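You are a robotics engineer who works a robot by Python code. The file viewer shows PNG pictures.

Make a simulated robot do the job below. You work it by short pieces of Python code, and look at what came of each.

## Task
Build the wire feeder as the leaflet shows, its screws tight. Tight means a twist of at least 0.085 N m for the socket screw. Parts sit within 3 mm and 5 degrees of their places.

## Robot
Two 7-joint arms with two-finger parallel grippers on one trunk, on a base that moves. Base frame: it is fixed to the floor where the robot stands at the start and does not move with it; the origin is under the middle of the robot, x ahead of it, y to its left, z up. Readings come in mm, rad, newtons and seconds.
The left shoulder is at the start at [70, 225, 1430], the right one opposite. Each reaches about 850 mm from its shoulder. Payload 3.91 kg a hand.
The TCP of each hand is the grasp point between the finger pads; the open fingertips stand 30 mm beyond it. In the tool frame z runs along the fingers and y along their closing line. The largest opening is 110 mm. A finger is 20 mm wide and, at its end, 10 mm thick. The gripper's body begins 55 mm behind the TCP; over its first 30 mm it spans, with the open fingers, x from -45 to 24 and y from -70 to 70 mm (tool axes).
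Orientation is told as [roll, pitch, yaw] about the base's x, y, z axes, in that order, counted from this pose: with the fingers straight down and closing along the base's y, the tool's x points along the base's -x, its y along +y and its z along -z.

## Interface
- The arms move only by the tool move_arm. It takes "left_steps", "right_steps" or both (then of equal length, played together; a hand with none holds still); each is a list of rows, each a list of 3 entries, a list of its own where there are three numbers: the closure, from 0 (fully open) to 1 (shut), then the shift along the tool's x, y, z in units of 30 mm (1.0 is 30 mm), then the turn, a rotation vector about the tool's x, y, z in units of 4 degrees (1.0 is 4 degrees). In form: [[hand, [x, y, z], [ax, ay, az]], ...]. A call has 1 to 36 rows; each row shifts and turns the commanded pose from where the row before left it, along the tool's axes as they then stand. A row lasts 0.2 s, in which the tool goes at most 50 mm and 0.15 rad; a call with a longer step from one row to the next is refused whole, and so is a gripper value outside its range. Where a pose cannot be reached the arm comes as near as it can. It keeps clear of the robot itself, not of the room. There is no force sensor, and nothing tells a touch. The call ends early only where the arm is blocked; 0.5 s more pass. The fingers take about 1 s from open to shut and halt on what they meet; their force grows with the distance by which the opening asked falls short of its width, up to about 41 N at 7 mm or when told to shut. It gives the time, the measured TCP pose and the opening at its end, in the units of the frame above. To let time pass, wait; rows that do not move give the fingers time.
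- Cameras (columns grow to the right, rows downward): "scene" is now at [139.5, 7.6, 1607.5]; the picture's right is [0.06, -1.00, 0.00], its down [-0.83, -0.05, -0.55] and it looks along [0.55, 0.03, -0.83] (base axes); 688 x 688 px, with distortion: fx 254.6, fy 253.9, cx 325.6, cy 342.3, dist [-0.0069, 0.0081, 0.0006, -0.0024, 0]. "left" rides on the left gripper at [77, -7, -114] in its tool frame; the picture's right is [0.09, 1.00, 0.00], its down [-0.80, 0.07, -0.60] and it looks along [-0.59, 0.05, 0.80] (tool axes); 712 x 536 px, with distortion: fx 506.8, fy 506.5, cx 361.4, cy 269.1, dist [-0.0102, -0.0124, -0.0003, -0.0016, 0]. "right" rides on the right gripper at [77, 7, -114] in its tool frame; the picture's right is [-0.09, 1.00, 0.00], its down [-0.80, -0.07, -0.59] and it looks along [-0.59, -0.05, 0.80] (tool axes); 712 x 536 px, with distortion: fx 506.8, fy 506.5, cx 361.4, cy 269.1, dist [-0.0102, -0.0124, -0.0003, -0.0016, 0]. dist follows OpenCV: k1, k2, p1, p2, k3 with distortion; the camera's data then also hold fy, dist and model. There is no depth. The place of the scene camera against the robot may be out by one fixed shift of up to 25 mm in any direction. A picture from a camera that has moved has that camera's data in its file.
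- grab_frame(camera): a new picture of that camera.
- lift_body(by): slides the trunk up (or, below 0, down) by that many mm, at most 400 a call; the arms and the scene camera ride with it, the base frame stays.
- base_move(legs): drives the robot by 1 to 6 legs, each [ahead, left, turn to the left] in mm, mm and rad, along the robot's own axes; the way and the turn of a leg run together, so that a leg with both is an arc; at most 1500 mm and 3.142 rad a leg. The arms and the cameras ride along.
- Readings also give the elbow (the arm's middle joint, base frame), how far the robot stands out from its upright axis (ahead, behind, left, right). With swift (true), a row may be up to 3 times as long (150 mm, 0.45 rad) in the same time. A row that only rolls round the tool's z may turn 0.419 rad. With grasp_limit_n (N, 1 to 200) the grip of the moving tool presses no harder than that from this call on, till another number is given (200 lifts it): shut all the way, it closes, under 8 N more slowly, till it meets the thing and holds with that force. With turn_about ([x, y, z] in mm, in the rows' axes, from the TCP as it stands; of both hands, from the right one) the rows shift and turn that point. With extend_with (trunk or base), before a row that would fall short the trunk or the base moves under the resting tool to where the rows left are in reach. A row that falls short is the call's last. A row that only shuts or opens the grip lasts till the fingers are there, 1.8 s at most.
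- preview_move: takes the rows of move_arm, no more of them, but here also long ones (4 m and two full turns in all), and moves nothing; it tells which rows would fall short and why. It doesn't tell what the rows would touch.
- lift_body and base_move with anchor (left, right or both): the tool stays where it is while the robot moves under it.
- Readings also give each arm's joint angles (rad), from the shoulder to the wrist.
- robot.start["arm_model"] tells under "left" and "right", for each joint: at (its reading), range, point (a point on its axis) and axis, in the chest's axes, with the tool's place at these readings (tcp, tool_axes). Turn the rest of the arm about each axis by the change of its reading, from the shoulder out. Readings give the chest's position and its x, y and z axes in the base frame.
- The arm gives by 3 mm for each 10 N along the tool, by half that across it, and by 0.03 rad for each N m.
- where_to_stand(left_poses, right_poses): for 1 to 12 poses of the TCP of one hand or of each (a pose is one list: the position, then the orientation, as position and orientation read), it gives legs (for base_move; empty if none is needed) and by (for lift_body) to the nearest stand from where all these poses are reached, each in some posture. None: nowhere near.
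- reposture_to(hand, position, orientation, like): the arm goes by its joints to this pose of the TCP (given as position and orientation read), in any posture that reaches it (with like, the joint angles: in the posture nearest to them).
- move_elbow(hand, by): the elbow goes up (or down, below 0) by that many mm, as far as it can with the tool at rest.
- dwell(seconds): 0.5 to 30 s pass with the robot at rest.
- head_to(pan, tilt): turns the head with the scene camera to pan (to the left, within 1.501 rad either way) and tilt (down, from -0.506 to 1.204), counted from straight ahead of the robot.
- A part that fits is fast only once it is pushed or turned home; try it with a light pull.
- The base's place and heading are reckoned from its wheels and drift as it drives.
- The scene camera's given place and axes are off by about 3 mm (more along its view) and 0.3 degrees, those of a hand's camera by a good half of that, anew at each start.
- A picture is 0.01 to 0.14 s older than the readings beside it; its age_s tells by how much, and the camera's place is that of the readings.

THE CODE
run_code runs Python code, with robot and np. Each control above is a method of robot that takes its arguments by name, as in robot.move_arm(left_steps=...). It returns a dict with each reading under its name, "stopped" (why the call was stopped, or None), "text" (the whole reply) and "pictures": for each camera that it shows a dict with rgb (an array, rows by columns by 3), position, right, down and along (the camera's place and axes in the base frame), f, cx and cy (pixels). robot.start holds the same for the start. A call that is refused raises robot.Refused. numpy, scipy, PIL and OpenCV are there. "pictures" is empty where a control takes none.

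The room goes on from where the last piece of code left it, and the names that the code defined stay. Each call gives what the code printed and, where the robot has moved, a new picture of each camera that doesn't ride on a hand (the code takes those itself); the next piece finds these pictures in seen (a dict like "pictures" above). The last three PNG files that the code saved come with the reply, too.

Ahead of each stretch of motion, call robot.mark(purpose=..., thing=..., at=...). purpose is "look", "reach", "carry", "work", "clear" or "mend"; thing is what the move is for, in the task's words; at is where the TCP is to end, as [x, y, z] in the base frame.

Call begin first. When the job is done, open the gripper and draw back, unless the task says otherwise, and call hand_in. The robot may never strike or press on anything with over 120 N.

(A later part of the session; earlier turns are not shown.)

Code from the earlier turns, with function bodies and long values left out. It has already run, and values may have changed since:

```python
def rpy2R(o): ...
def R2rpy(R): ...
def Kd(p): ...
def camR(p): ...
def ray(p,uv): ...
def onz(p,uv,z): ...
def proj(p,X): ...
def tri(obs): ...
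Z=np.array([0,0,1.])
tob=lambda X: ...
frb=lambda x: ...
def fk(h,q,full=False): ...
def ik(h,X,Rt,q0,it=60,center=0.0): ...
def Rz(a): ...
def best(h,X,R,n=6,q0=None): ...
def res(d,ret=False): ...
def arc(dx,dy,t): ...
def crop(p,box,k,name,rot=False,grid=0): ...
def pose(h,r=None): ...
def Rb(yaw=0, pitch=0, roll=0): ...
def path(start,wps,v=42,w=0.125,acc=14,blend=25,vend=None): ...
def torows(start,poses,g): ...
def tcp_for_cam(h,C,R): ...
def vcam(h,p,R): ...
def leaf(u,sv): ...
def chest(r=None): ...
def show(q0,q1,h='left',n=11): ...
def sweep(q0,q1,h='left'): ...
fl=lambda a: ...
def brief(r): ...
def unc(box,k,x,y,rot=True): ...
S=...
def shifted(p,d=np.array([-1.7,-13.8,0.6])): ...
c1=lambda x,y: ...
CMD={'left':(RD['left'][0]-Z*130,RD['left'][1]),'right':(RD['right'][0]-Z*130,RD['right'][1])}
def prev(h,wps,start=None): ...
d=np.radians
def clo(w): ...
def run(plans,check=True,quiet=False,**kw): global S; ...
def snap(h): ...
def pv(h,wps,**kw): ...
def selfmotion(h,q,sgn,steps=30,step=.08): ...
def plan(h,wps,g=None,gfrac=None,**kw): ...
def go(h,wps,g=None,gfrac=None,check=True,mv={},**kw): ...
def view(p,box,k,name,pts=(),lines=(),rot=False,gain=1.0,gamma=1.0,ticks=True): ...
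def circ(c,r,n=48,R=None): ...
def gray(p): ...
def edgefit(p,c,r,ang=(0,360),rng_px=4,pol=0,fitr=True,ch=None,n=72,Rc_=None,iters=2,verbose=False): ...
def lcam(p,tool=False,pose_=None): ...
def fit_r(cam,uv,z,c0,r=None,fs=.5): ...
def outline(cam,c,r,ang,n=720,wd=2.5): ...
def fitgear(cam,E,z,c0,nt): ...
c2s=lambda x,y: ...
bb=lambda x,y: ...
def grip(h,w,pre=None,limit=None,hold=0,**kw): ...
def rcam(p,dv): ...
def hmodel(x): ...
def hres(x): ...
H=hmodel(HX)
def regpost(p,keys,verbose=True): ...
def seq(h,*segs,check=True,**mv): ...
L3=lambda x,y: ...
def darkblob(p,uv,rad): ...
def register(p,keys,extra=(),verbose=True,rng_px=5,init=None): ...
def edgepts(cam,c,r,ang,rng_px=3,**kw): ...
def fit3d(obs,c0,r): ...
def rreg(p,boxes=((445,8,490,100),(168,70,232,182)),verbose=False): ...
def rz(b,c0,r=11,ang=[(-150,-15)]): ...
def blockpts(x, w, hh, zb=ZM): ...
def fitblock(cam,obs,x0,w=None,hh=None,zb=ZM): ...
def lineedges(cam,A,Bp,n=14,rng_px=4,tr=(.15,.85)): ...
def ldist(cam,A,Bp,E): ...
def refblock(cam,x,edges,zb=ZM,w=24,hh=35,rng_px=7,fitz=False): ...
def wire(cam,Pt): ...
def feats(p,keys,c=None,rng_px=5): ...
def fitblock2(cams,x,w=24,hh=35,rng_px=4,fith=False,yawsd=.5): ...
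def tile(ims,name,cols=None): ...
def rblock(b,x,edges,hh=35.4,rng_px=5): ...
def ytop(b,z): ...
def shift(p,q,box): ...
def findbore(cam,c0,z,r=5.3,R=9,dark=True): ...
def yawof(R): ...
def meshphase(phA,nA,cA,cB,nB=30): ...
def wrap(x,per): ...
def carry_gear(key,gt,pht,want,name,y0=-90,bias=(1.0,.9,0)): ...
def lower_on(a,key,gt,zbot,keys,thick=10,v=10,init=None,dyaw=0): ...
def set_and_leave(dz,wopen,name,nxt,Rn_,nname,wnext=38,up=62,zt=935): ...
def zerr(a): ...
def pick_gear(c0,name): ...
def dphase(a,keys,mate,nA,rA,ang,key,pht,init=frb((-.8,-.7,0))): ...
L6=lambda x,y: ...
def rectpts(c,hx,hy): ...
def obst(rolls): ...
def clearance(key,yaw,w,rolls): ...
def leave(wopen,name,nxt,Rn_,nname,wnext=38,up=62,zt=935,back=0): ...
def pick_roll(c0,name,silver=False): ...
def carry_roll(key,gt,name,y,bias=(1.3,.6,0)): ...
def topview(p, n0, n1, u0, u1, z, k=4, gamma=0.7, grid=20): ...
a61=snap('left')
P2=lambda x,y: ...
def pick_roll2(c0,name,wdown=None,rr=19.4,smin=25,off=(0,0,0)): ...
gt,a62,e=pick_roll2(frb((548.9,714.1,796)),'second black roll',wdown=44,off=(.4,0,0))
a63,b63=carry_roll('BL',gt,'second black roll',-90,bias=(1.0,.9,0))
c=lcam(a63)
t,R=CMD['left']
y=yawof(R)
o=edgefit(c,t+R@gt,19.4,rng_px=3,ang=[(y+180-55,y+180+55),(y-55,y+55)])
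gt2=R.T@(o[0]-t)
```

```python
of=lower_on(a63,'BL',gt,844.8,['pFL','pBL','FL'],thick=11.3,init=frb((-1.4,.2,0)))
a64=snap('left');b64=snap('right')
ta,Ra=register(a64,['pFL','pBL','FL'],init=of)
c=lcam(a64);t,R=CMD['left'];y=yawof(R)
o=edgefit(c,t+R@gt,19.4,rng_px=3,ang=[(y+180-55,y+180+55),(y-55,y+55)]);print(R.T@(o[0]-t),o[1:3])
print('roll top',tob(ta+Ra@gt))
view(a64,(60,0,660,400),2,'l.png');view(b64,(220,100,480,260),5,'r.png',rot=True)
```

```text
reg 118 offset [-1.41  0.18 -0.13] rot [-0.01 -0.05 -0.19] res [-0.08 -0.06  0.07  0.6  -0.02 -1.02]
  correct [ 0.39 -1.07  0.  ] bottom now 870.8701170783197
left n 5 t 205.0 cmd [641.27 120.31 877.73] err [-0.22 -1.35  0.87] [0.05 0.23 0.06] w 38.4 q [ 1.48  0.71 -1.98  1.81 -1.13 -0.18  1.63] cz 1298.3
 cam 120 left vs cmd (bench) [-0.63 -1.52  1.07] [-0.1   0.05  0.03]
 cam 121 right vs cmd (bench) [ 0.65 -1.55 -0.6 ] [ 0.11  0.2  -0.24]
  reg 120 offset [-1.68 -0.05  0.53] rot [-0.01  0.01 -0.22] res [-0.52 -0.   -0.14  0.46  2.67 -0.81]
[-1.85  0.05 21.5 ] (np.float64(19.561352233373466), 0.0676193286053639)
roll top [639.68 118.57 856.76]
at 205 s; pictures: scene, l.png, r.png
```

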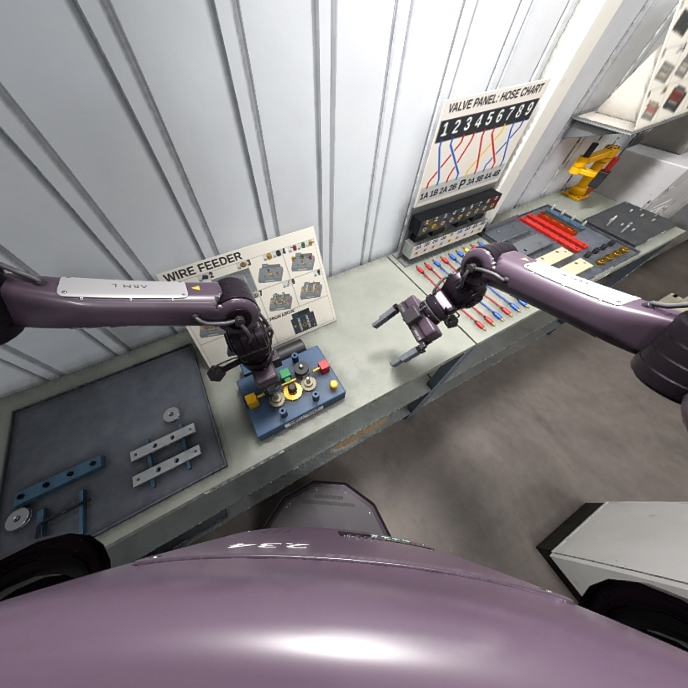

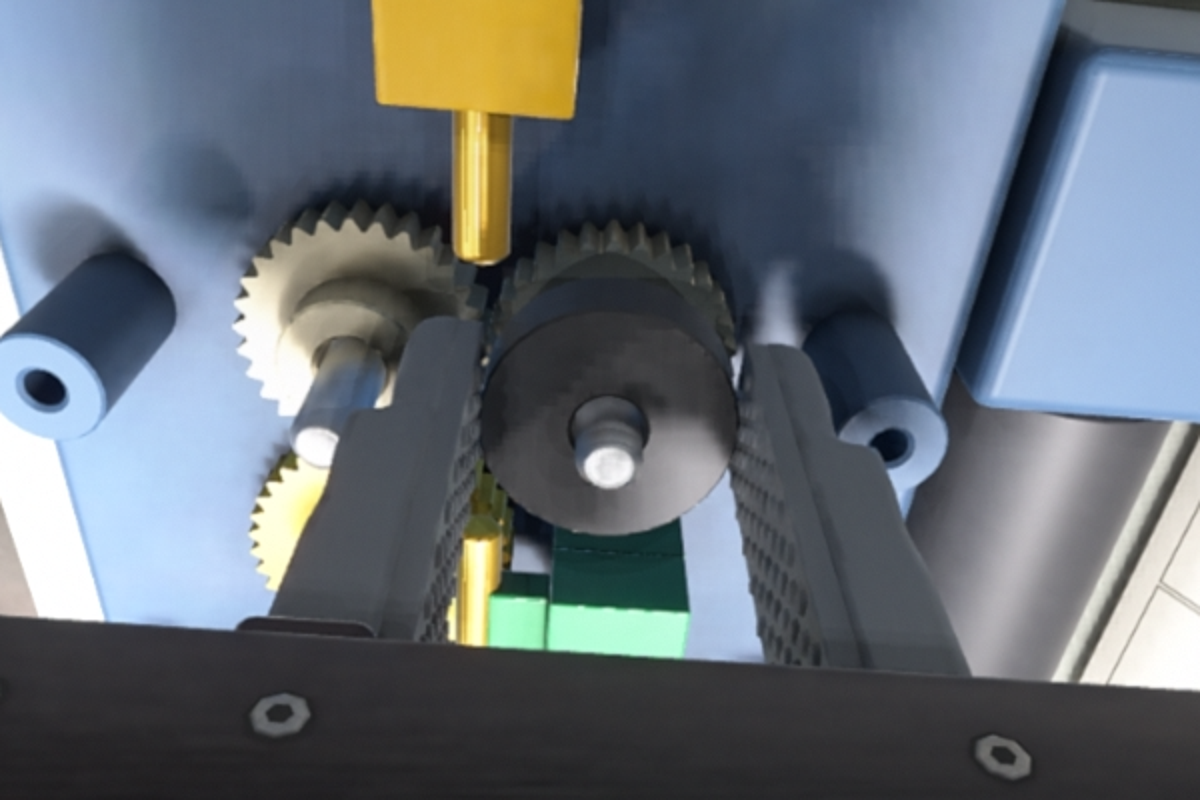

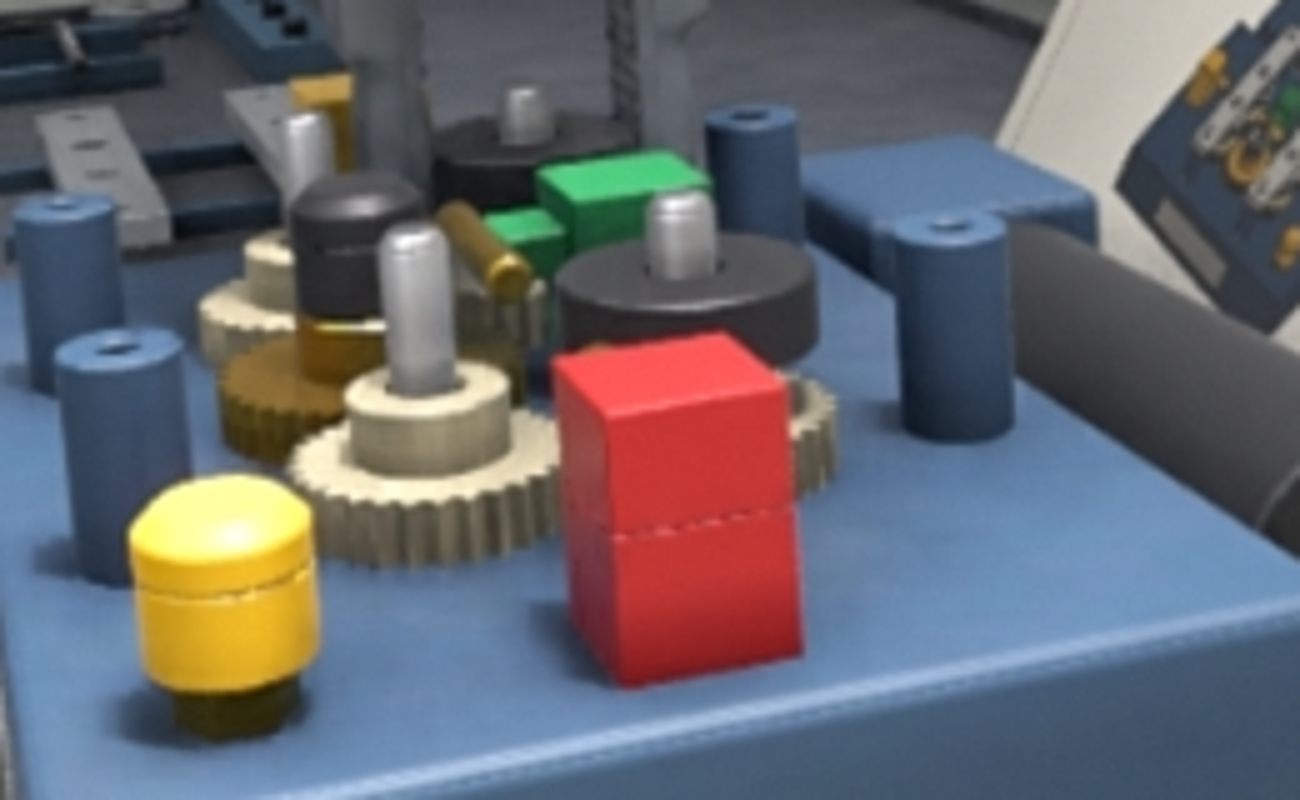

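```python
Rn=Rb(d(-180));nxt=frb((704,382,850))
p1,R=CMD['left']
print(pv('left',[(p1+Z*62,R),(np.r_[((p1+nxt)/2)[:2],935],Rb(d(-135))),(nxt+Z*32,Rn),(nxt,Rn),(nxt-Z*32,Rn)]))
a65=leave(43,'black roll',nxt,Rn,'first silver roll',wnext=50)
a66=snap('left');b66=snap('right')
view(a66,(0,0,712,400),2,'l.png',gamma=.9);view(b66,(220,100,480,260),5,'r.png',rot=True)
```

```text
every row is in reach
left n 1 t 206.0 cmd [641.27 120.31 877.73] err [0.3  0.83 0.37] [0.11 0.23 0.23] w 43.4 q [ 1.48  0.72 -1.97  1.81 -1.13 -0.18  1.62] cz 1298.3
 cam 122 left vs cmd (bench) [0.05 0.51 1.57] [0.02 0.24 0.23]
left n 18 t 210.8 cmd [704. 382. 850.] err [-0.47 -2.42  0.7 ] [-0.06  0.29 -0.09] w 50.3 q [ 1.54  1.45 -2.16  1.83 -0.96 -0.15 -0.7 ] cz 1293.2
 cam 123 left vs cmd (bench) [-0.39 -2.84 -0.2 ] [-0.08  0.37 -0.03]
 cam 124 right vs cmd (bench) [-0.43 -0.23 -1.2 ] [ 0.    0.23 -0.26]
at 211 s; pictures: scene, l.png, r.png
```

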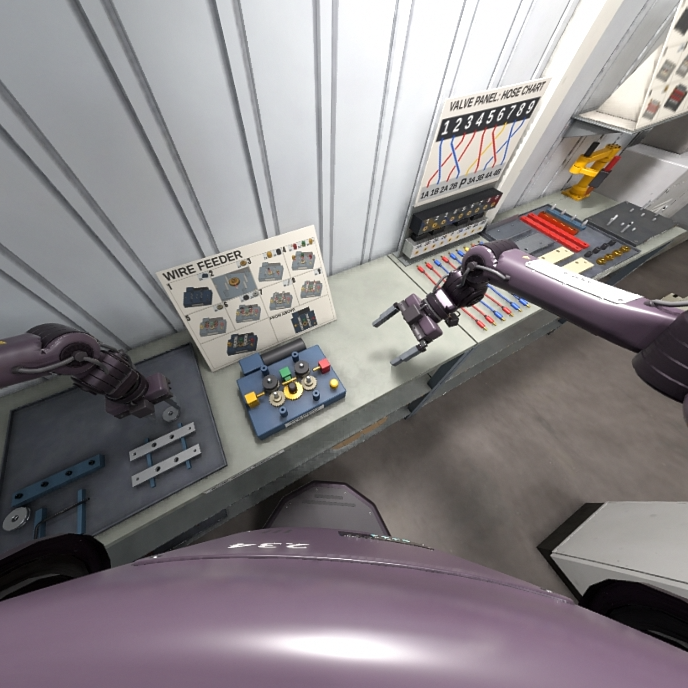

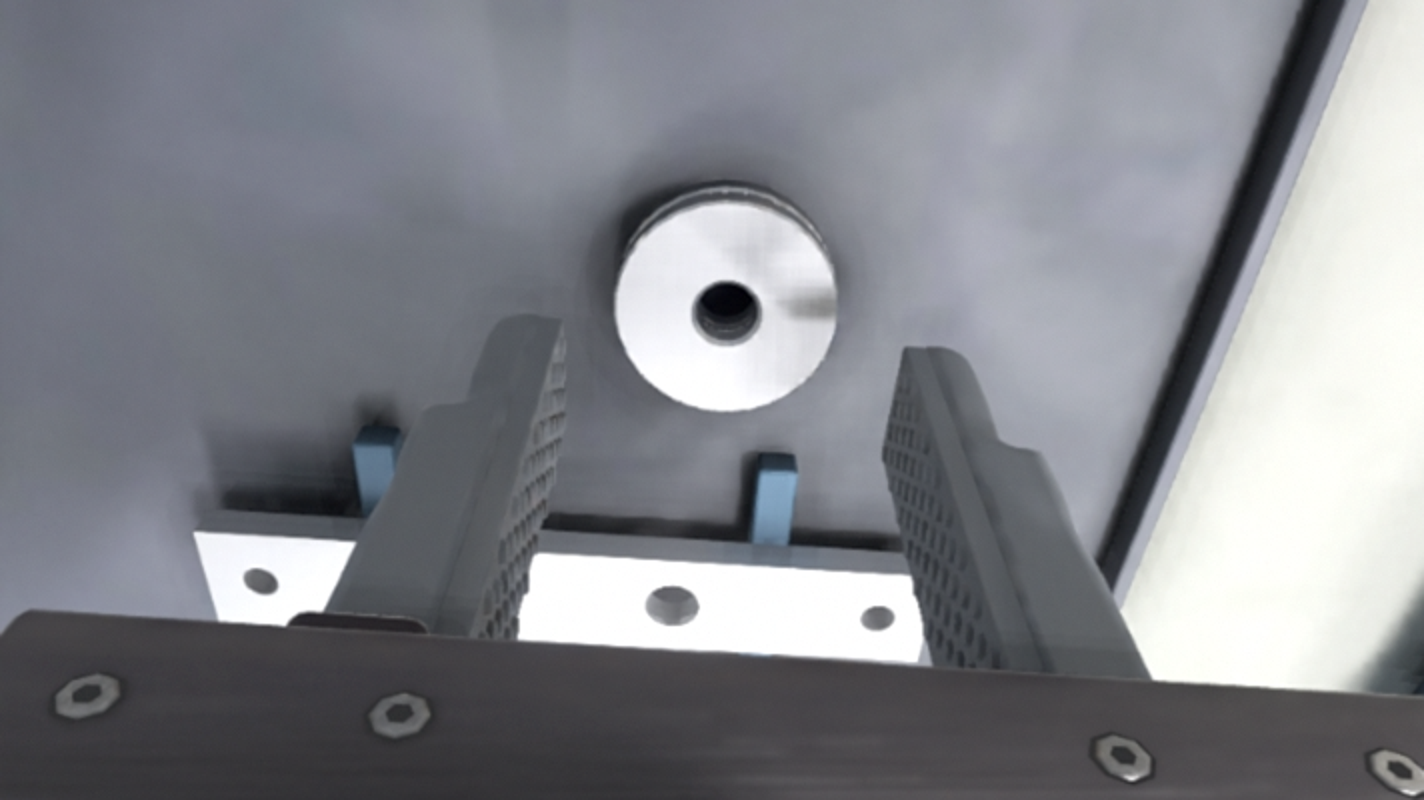

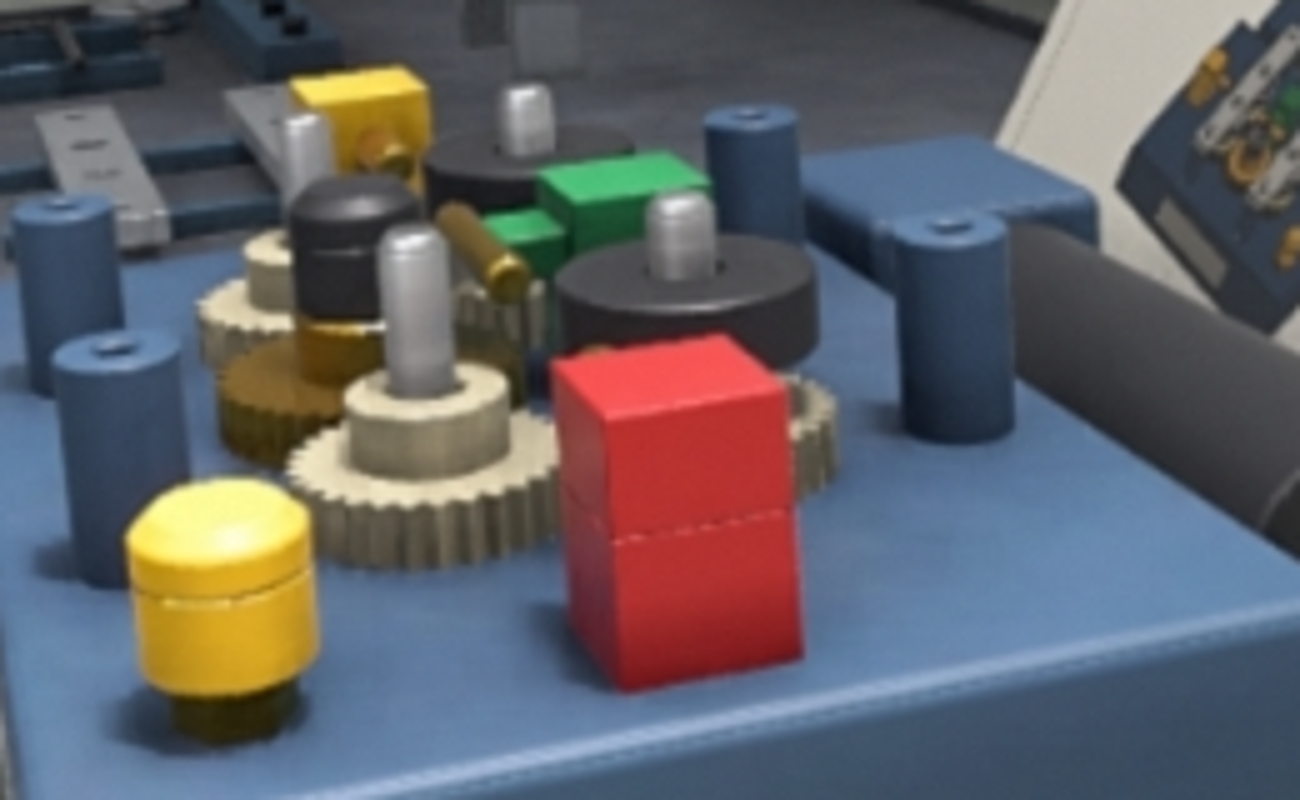

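```python
c=lcam(a66);c0=onz(c,P2(727,314),796.4);print(tob(c0))
gt,a67,e=pick_roll2(c0,'first silver roll')
view(a67,(60,0,660,400),2,'l.png',pts=e[::3])
```

```text
[707.08 382.47 796.4 ]
 cam 125 left vs cmd (bench) [-0.39 -2.84 -0.2 ] [-0.08  0.37 -0.03]
 roll at [707.26 382.65 796.32] [19.5   0.09] [707.55 382.63 796.32]
left n 6 t 213.1 cmd [707.26 382.65 817.92] err [ 0.68 -0.52  0.98] [ 0.11  0.06 -0.15] w 38.4 q [ 1.45  1.38 -2.19  1.75 -0.85 -0.15 -0.7 ] cz 1293.2
 cam 126 left vs cmd (bench) [ 0.14 -1.57  0.78] [ 0.24  0.17 -0.12]
 in hand [-0.23  0.01 21.5 ] [19.71  0.04]
at 213 s; pictures: scene, l.png
```

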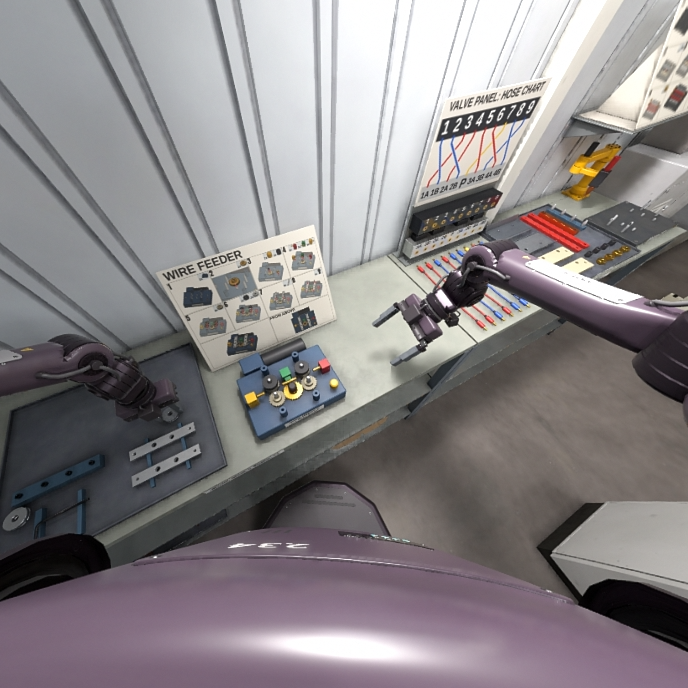

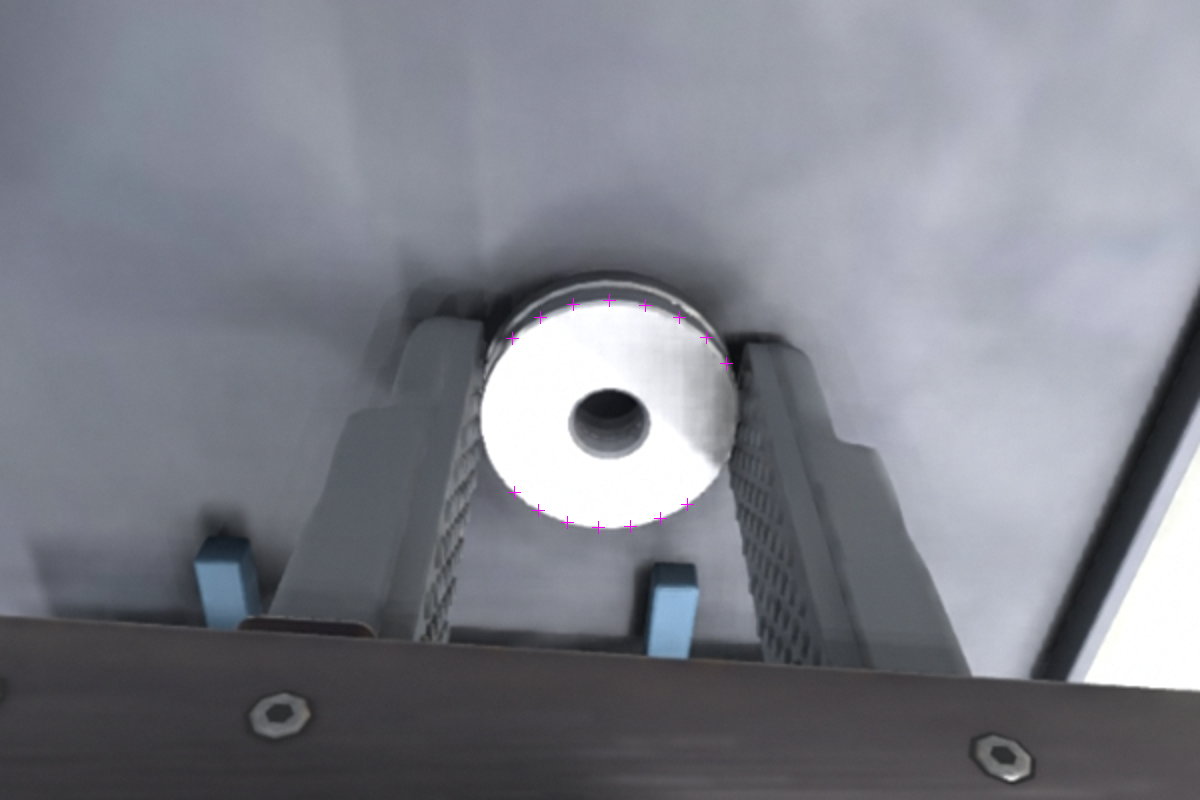

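```python
a68,b68=carry_roll('FR',gt,'first silver roll',-180,bias=(2.4,-.3,.6))
c=lcam(a68);t,R=CMD['left'];y=yawof(R)
o=edgefit(c,t+R@gt,19.6,rng_px=3,ang=[(y+180-55,y+180+55),(y-55,y+55)]);gt2=R.T@(o[0]-t);print(gt,gt2,o[1:3])
view(a68,(0,0,712,400),2,'l.png',pts=[proj(lcam(a68,pose_=(t+frb((-2.4,.3,-.6)),R)),H[k])[0] for k in H if k in ('pBR','pBL','BR','BL','FL','bcap','ycap','FR','pFR')]);view(b68,(220,100,480,300),5,'r.png',rot=True)
```

```text
left n 16 t 217.3 cmd [601.97  27.76 904.4 ] err [-0.51  0.19  0.7 ] [-0.06  0.23 -0.25] w 38.4 q [ 1.48  0.43 -1.88  1.7  -1.23 -0.13  0.24] cz 1299.2
 cam 127 left vs cmd (bench) [0.27 0.29 1.3 ] [-0.12  0.23 -0.21]
 cam 128 right vs cmd (bench) [-0.08 -0.95 -1.4 ] [ 0.13  0.11 -0.27]
[-0.23  0.01 21.5 ] [-0.25  0.03 21.5 ] (np.float64(19.64909763520581), 0.10615015975725584)
at 217 s; pictures: scene, l.png, r.png
```

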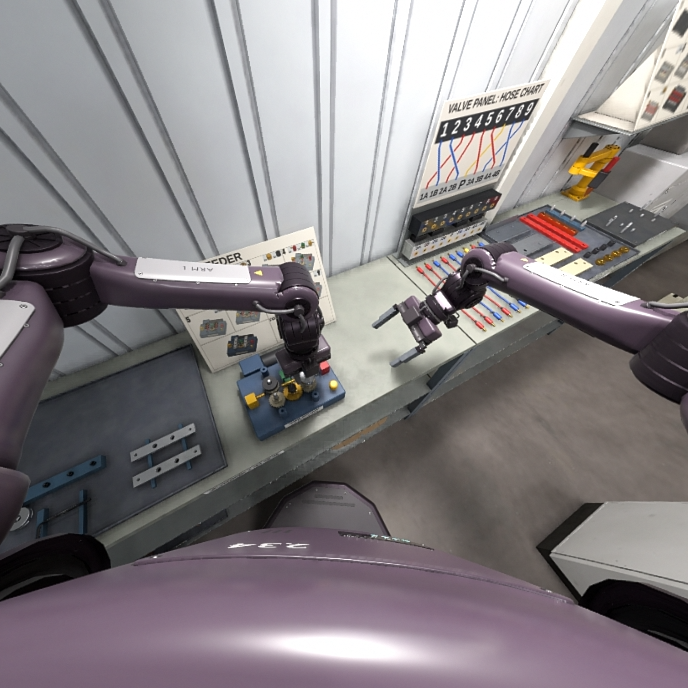

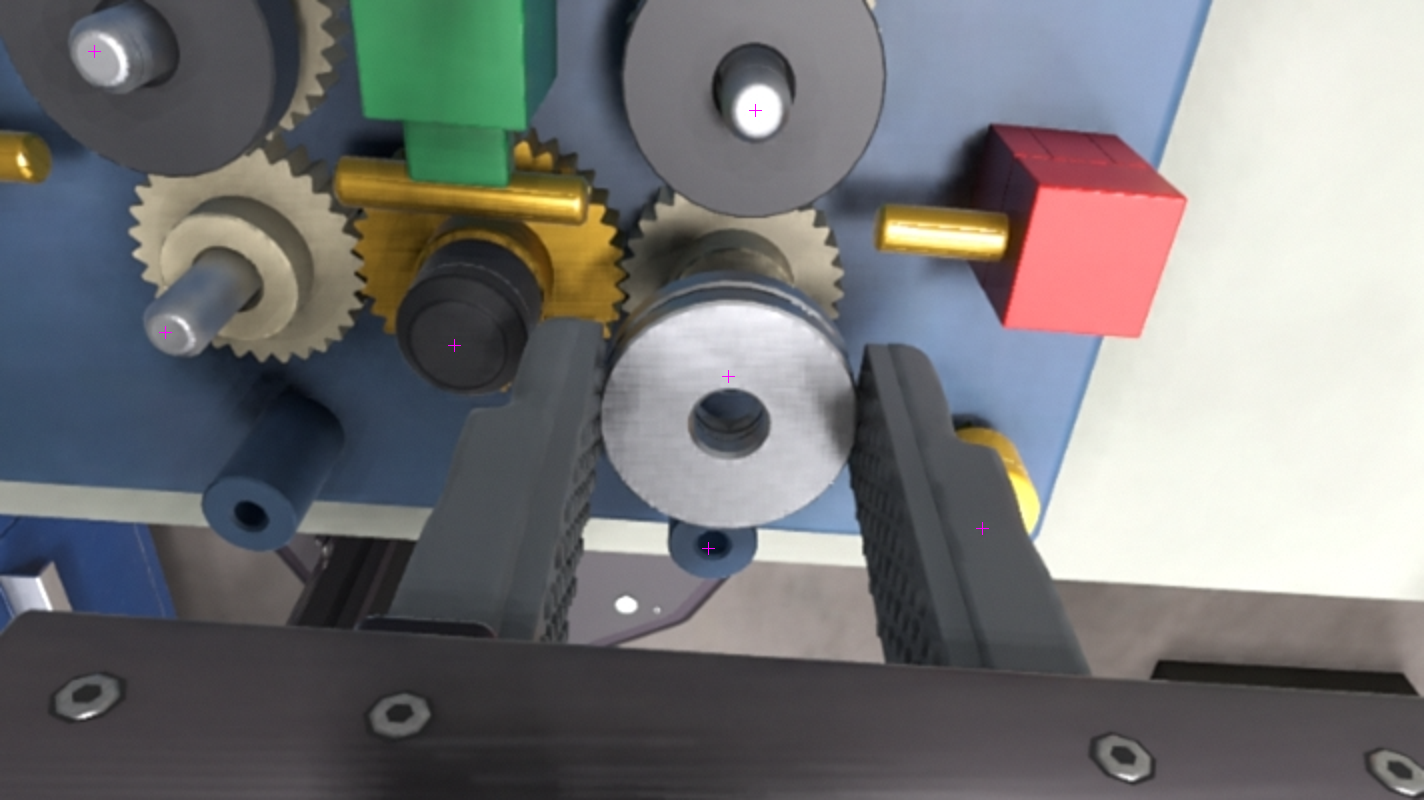

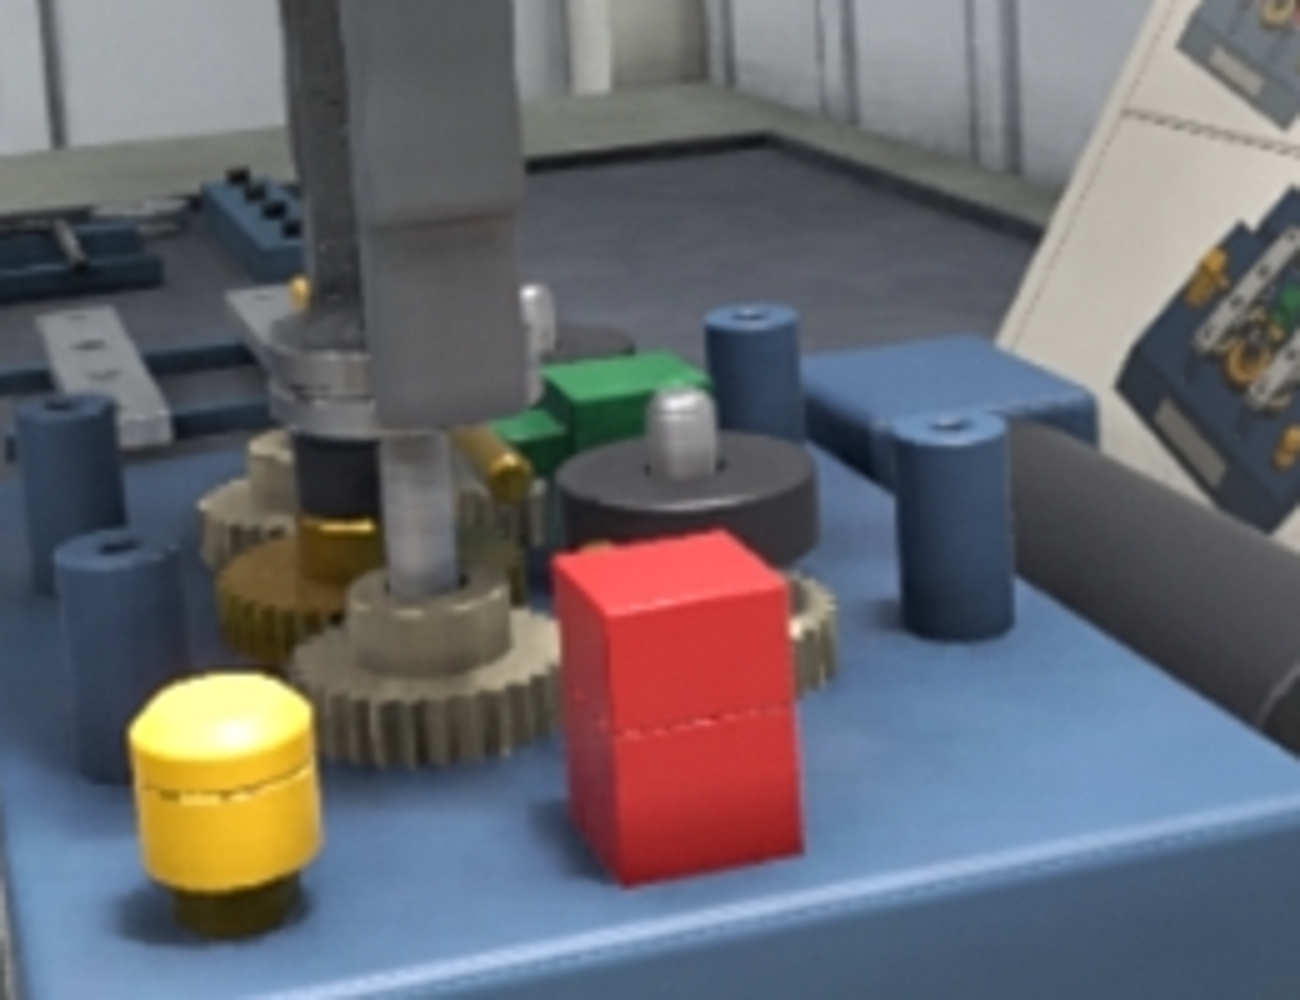

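```python
ks=['pFL','pFR','BR','BL','FL','bcap']
ta,Ra=register(a68,ks,init=frb((-2.4,1,.3)))
print(tob(ta+Ra@gt),tob(H['FR']))
view(a68,(0,0,712,400),2,'l.png',pts=[proj(a68['cam'],H[k])[0] for k in ks])
```

```text
reg 127 offset [-1.81  0.92  0.53] rot [-0.14  0.44 -0.33] res [-0.64  0.3   0.06  0.9  -1.09  0.08  0.56 -1.19  0.71 -0.08  0.73 -1.14]
[599.78  28.61 883.43] [599.35  28.05 866.99]
at 217 s; pictures: l.png
```

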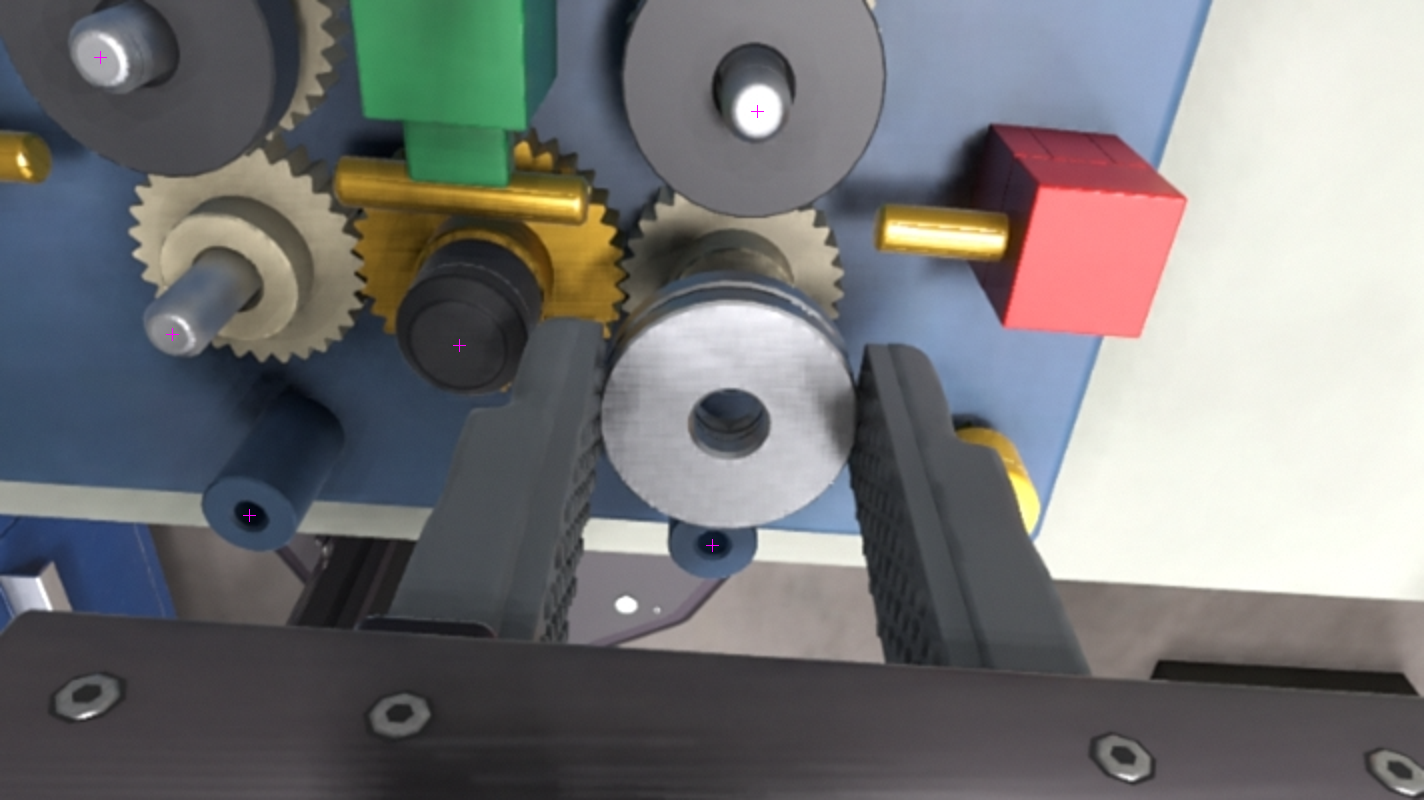

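```python
of=lower_on(a68,'FR',gt,844.8,ks,thick=11.3,init=frb((-1.8,.9,.5)))
a69=snap('left');b69=snap('right')
ta,Ra=register(a69,['BR','BL','FL','pFL'],init=of)
c=lcam(a69);t,R=CMD['left'];y=yawof(R)
o=edgefit(c,t+R@gt,19.6,rng_px=3,ang=[(y+180-55,y+180+55),(y-55,y+55)]);print(R.T@(o[0]-t),o[1:3])
print('roll top',tob(ta+Ra@gt))
view(a69,(0,0,712,400),2,'l.png');view(b69,(220,100,480,260),5,'r.png',rot=True)
tv=topview(lcam(a61),560,700,630,760,796.4,k=7,gamma=.9,grid=10);tv.save('t.png')
```

```text
reg 127 offset [-1.81  0.91  0.53] rot [-0.14  0.44 -0.32] res [-0.62  0.31  0.06  0.89 -1.09  0.09  0.56 -1.21  0.7  -0.1   0.73 -1.15]
  correct [-0.43 -0.56  0.  ] bottom now 872.1295398719787
left n 5 t 218.6 cmd [601.55  27.2  877.07] err [ 1.03 -0.03  0.83] [-0.06  0.11 -0.25] w 38.4 q [ 1.43  0.41 -1.91  1.64 -1.18 -0.16  0.2 ] cz 1299.2
 cam 129 left vs cmd (bench) [-0.02 -1.08  1.43] [-0.08  0.17 -0.12]
 cam 130 right vs cmd (bench) [-0.01 -0.82 -1.3 ] [ 0.11  0.11 -0.27]
  reg 129 offset [-1.21  0.54  1.06] rot [-0.04  0.   -0.12] res [-0.33  1.94 -0.81 -3.81  2.75 -0.47  0.12  1.57]
[-0.44  0.04 21.5 ] (np.float64(19.527600608171703), 0.19267772019582452)
roll top [600.11  27.71 856.63]
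at 219 s; pictures: scene, l.png, r.png, t.png
```

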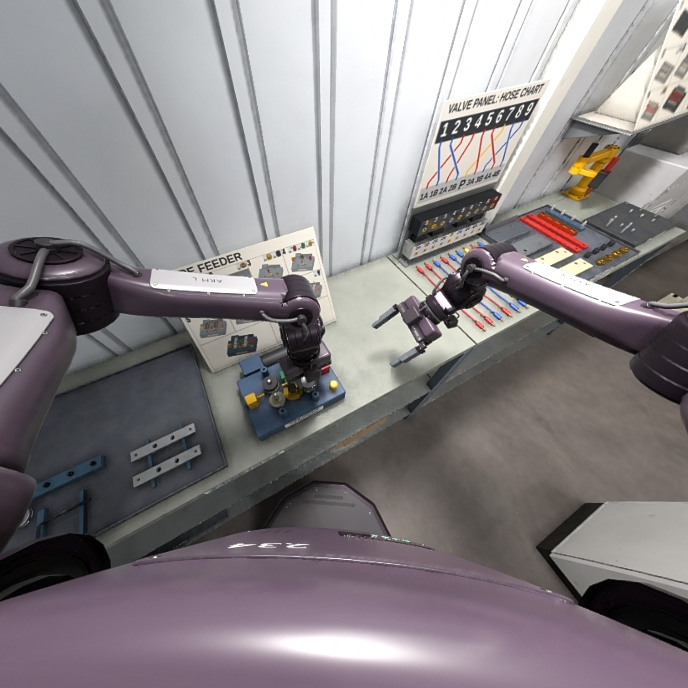

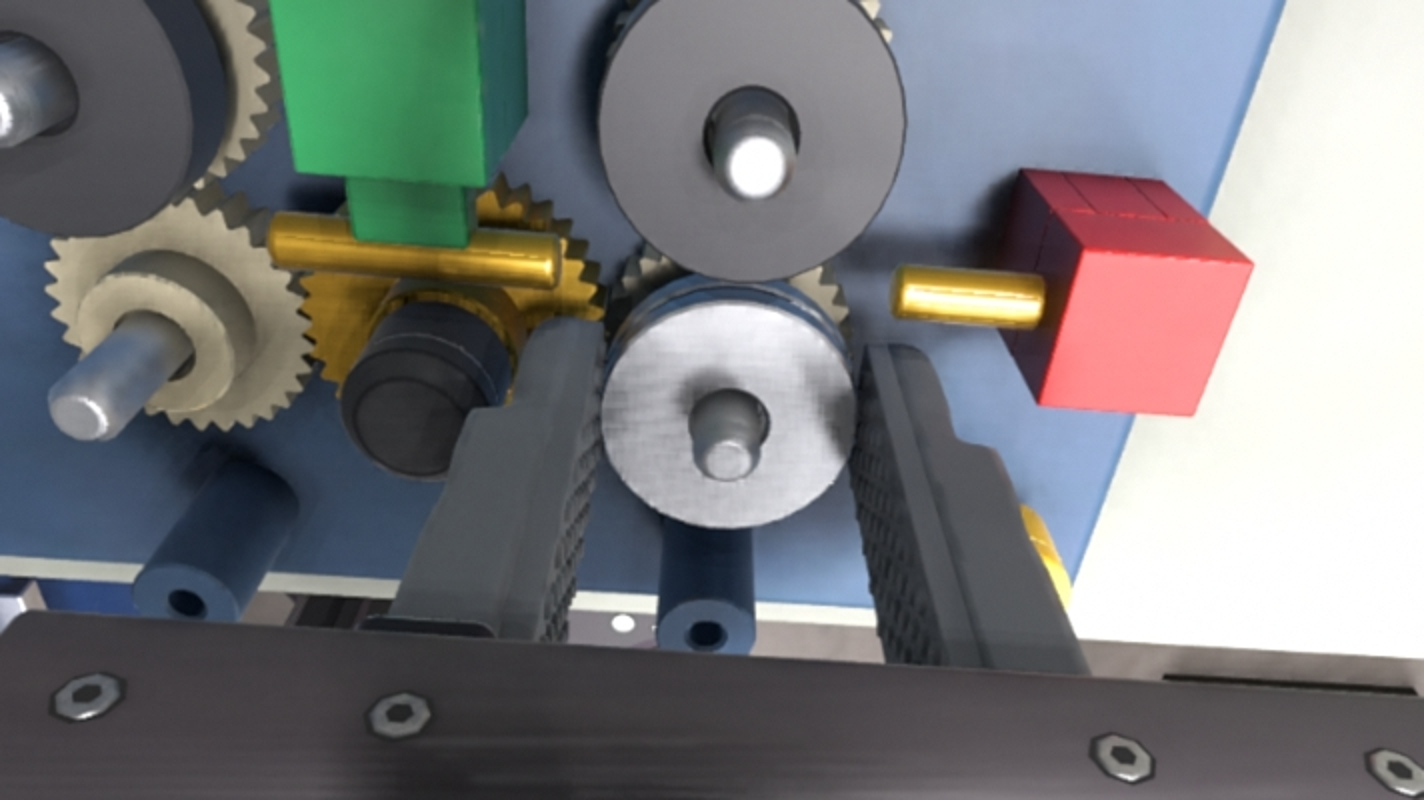

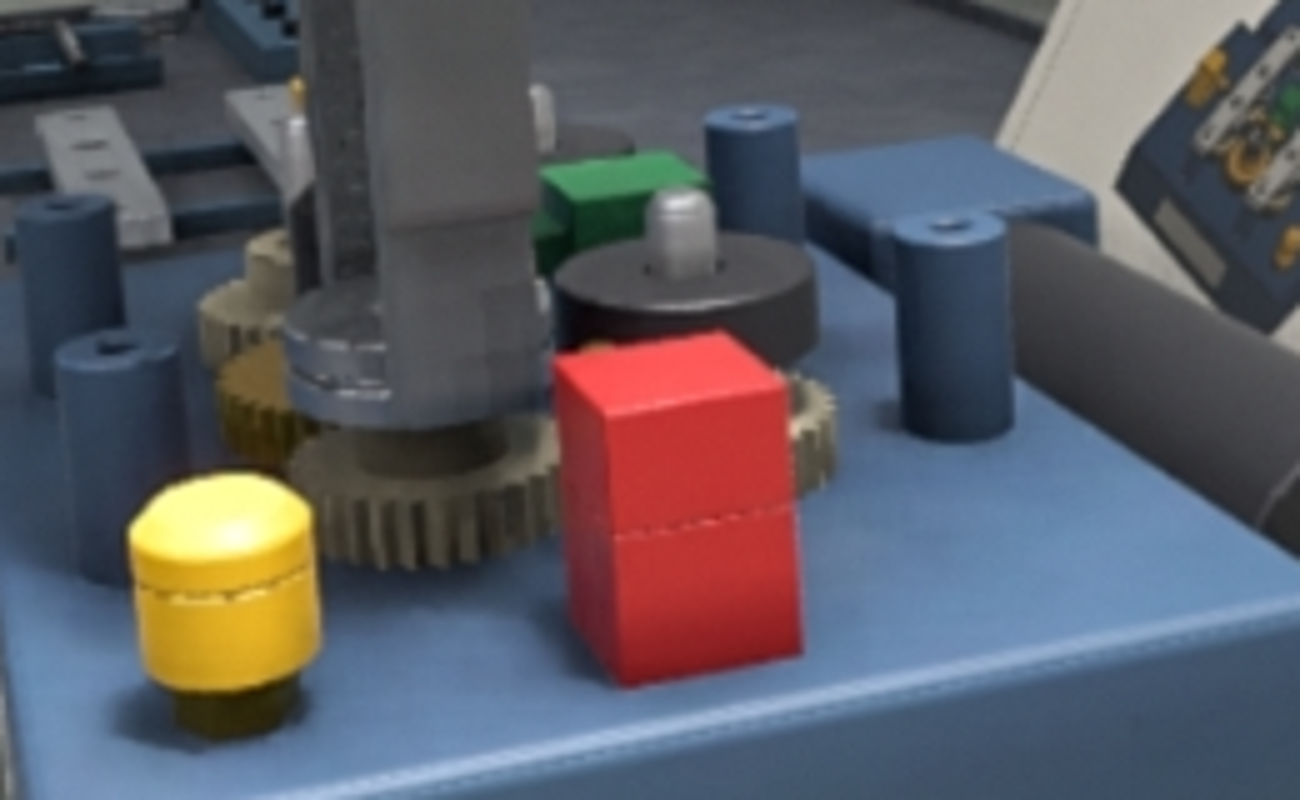

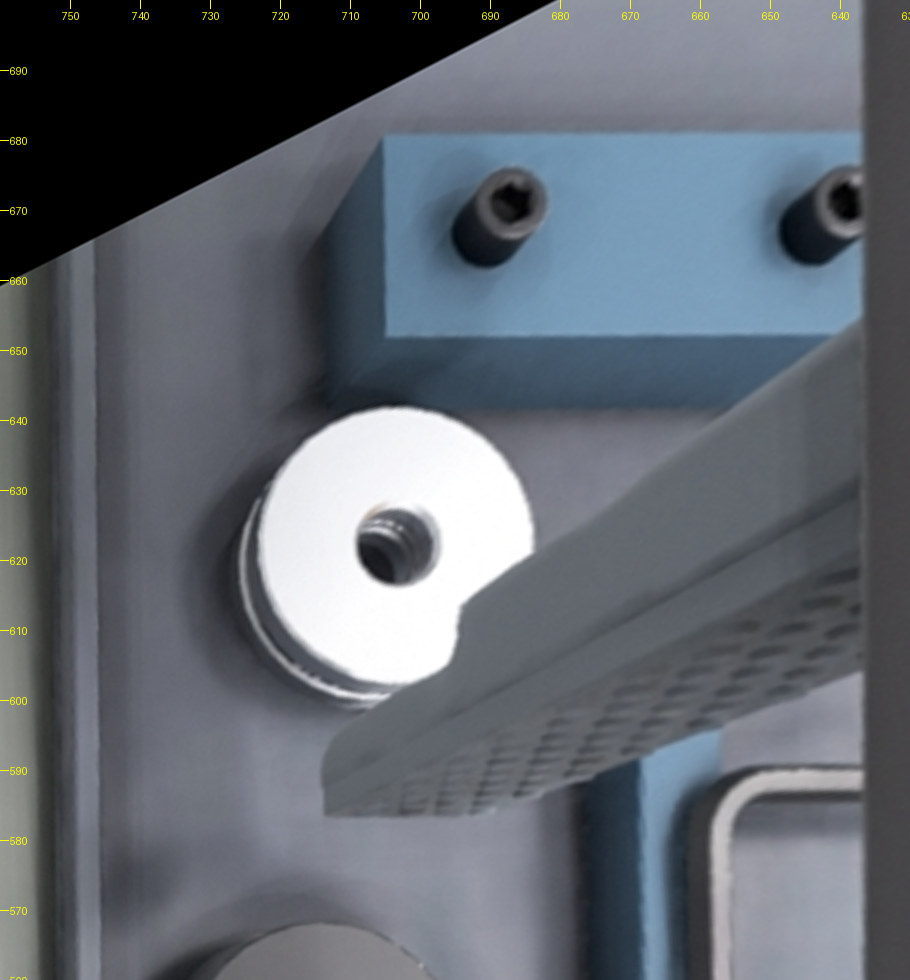

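```python
Rn=Rb(d(-170));nxt=frb((622.3,703.5,850))
p1,R=CMD['left']
print(pv('left',[(p1+Z*62,R),(np.r_[((p1+nxt)/2)[:2],935],Rb(d(-175))),(nxt+Z*32,Rn),(nxt,Rn),(nxt-Z*32,Rn)]))
a70=leave(43,'silver roll',nxt,Rn,'second silver roll',wnext=46)
a71=snap('left');b71=snap('right')
view(a71,(0,0,712,400),2,'l.png',gamma=.9);view(b71,(220,100,480,260),5,'r.png',rot=True)
```

```text
every row is in reach
left n 1 t 219.4 cmd [601.55  27.2  877.07] err [1.56 0.57 0.03] [ 0.06  0.23 -0.25] w 43.4 q [ 1.43  0.41 -1.91  1.64 -1.18 -0.16  0.2 ] cz 1299.2
 cam 131 left vs cmd (bench) [ 1.41 -1.55  0.43] [-0.12  0.17 -0.15]
left n 21 t 224.9 cmd [622.3 703.5 850. ] err [ 1.4   0.98 -1.9 ] [-0.09  0.16  0.05] w 46.4 q [ 1.58  2.05 -2.25  1.41 -0.9   0.1  -1.47] cz 1304.2
 cam 132 left vs cmd (bench) [ 1.3  -0.79  0.8 ] [-0.18  0.28  0.16]
 cam 133 right vs cmd (bench) [-0.61 -0.92  0.6 ] [ 0.04  0.26 -0.32]
at 225 s; pictures: scene, l.png, r.png
```

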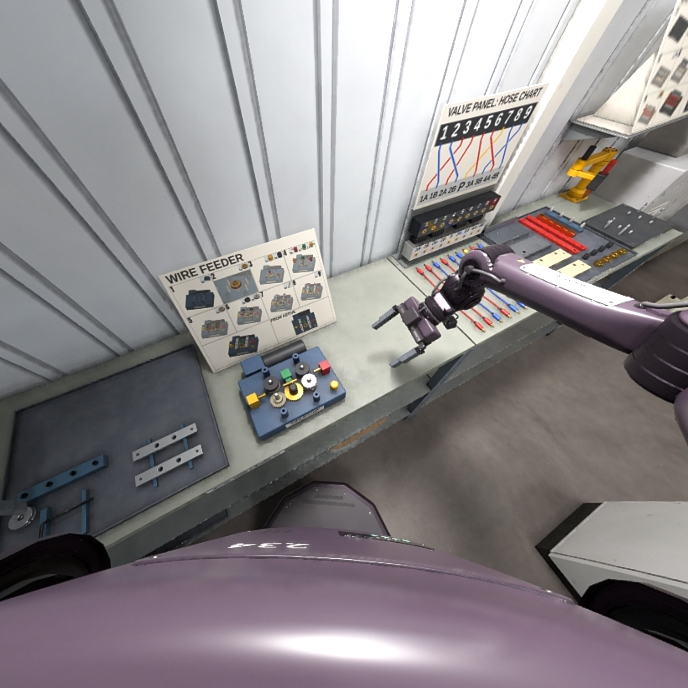

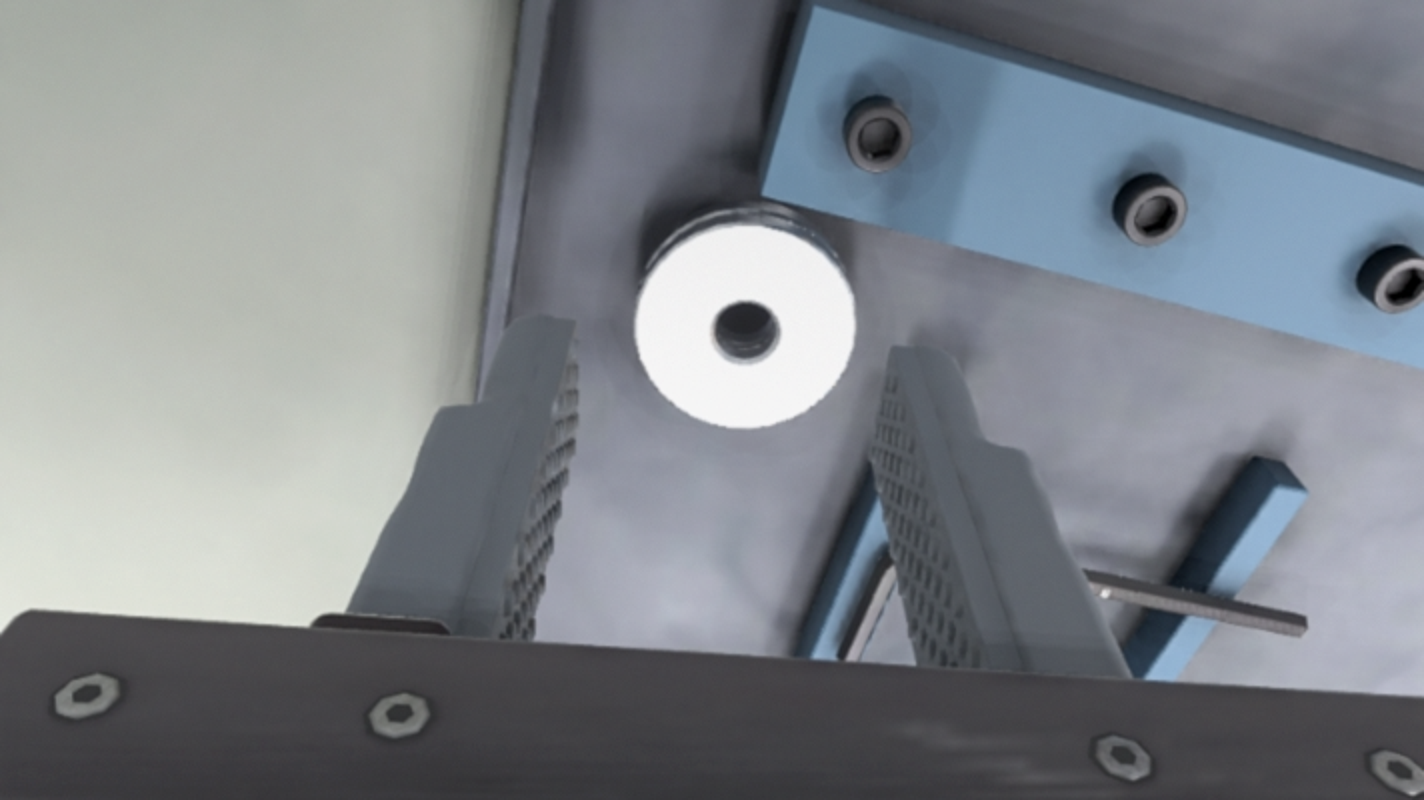

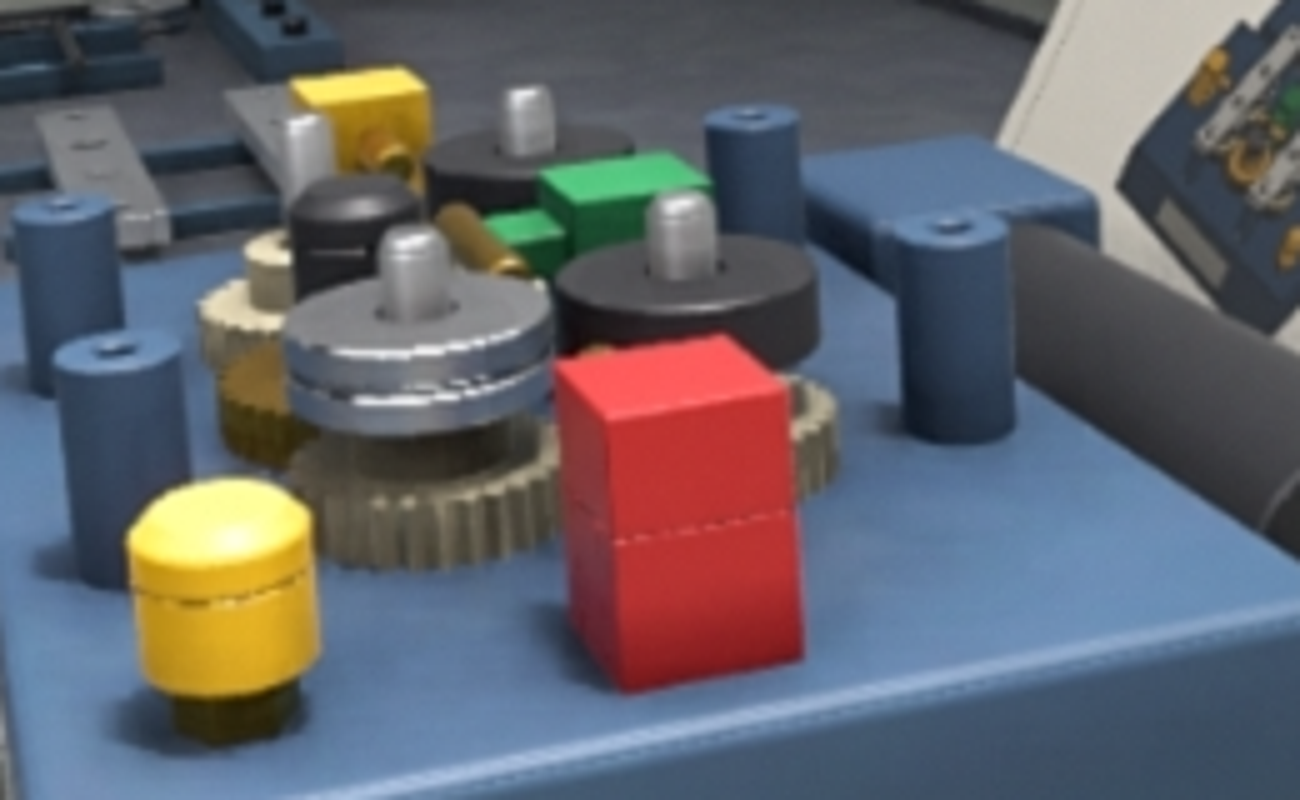

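```python
c=lcam(a71);c0=onz(c,P2(747,332),796.4);print(tob(c0))
print('small rest end',tob(onz(c,P2(1278,483),796.4)),tob(onz(c,P2(1307,492),796.4)),'big rest edge',tob(onz(c,P2(880,505),796.4)),tob(onz(c,P2(808,655),796.4)))
t,R=CMD['left']
for sx in (-10,10):
    print([tob(c0+R@np.array([sx,sy,0]))[:2] for sy in (-33.2,33.2)])
```

```text
[622.88 700.19 796.4 ]
small rest end [619.27 590.32 796.4 ] [618.91 583.46 796.4 ] big rest edge [593.93 664.48 796.4 ] [551.57 665.89 796.4 ]
[array([607.27, 731.15]), array([618.8 , 665.75])]
[array([626.96, 734.62]), array([638.49, 669.23])]
at 225 s; pictures: none, as the robot has not moved
```

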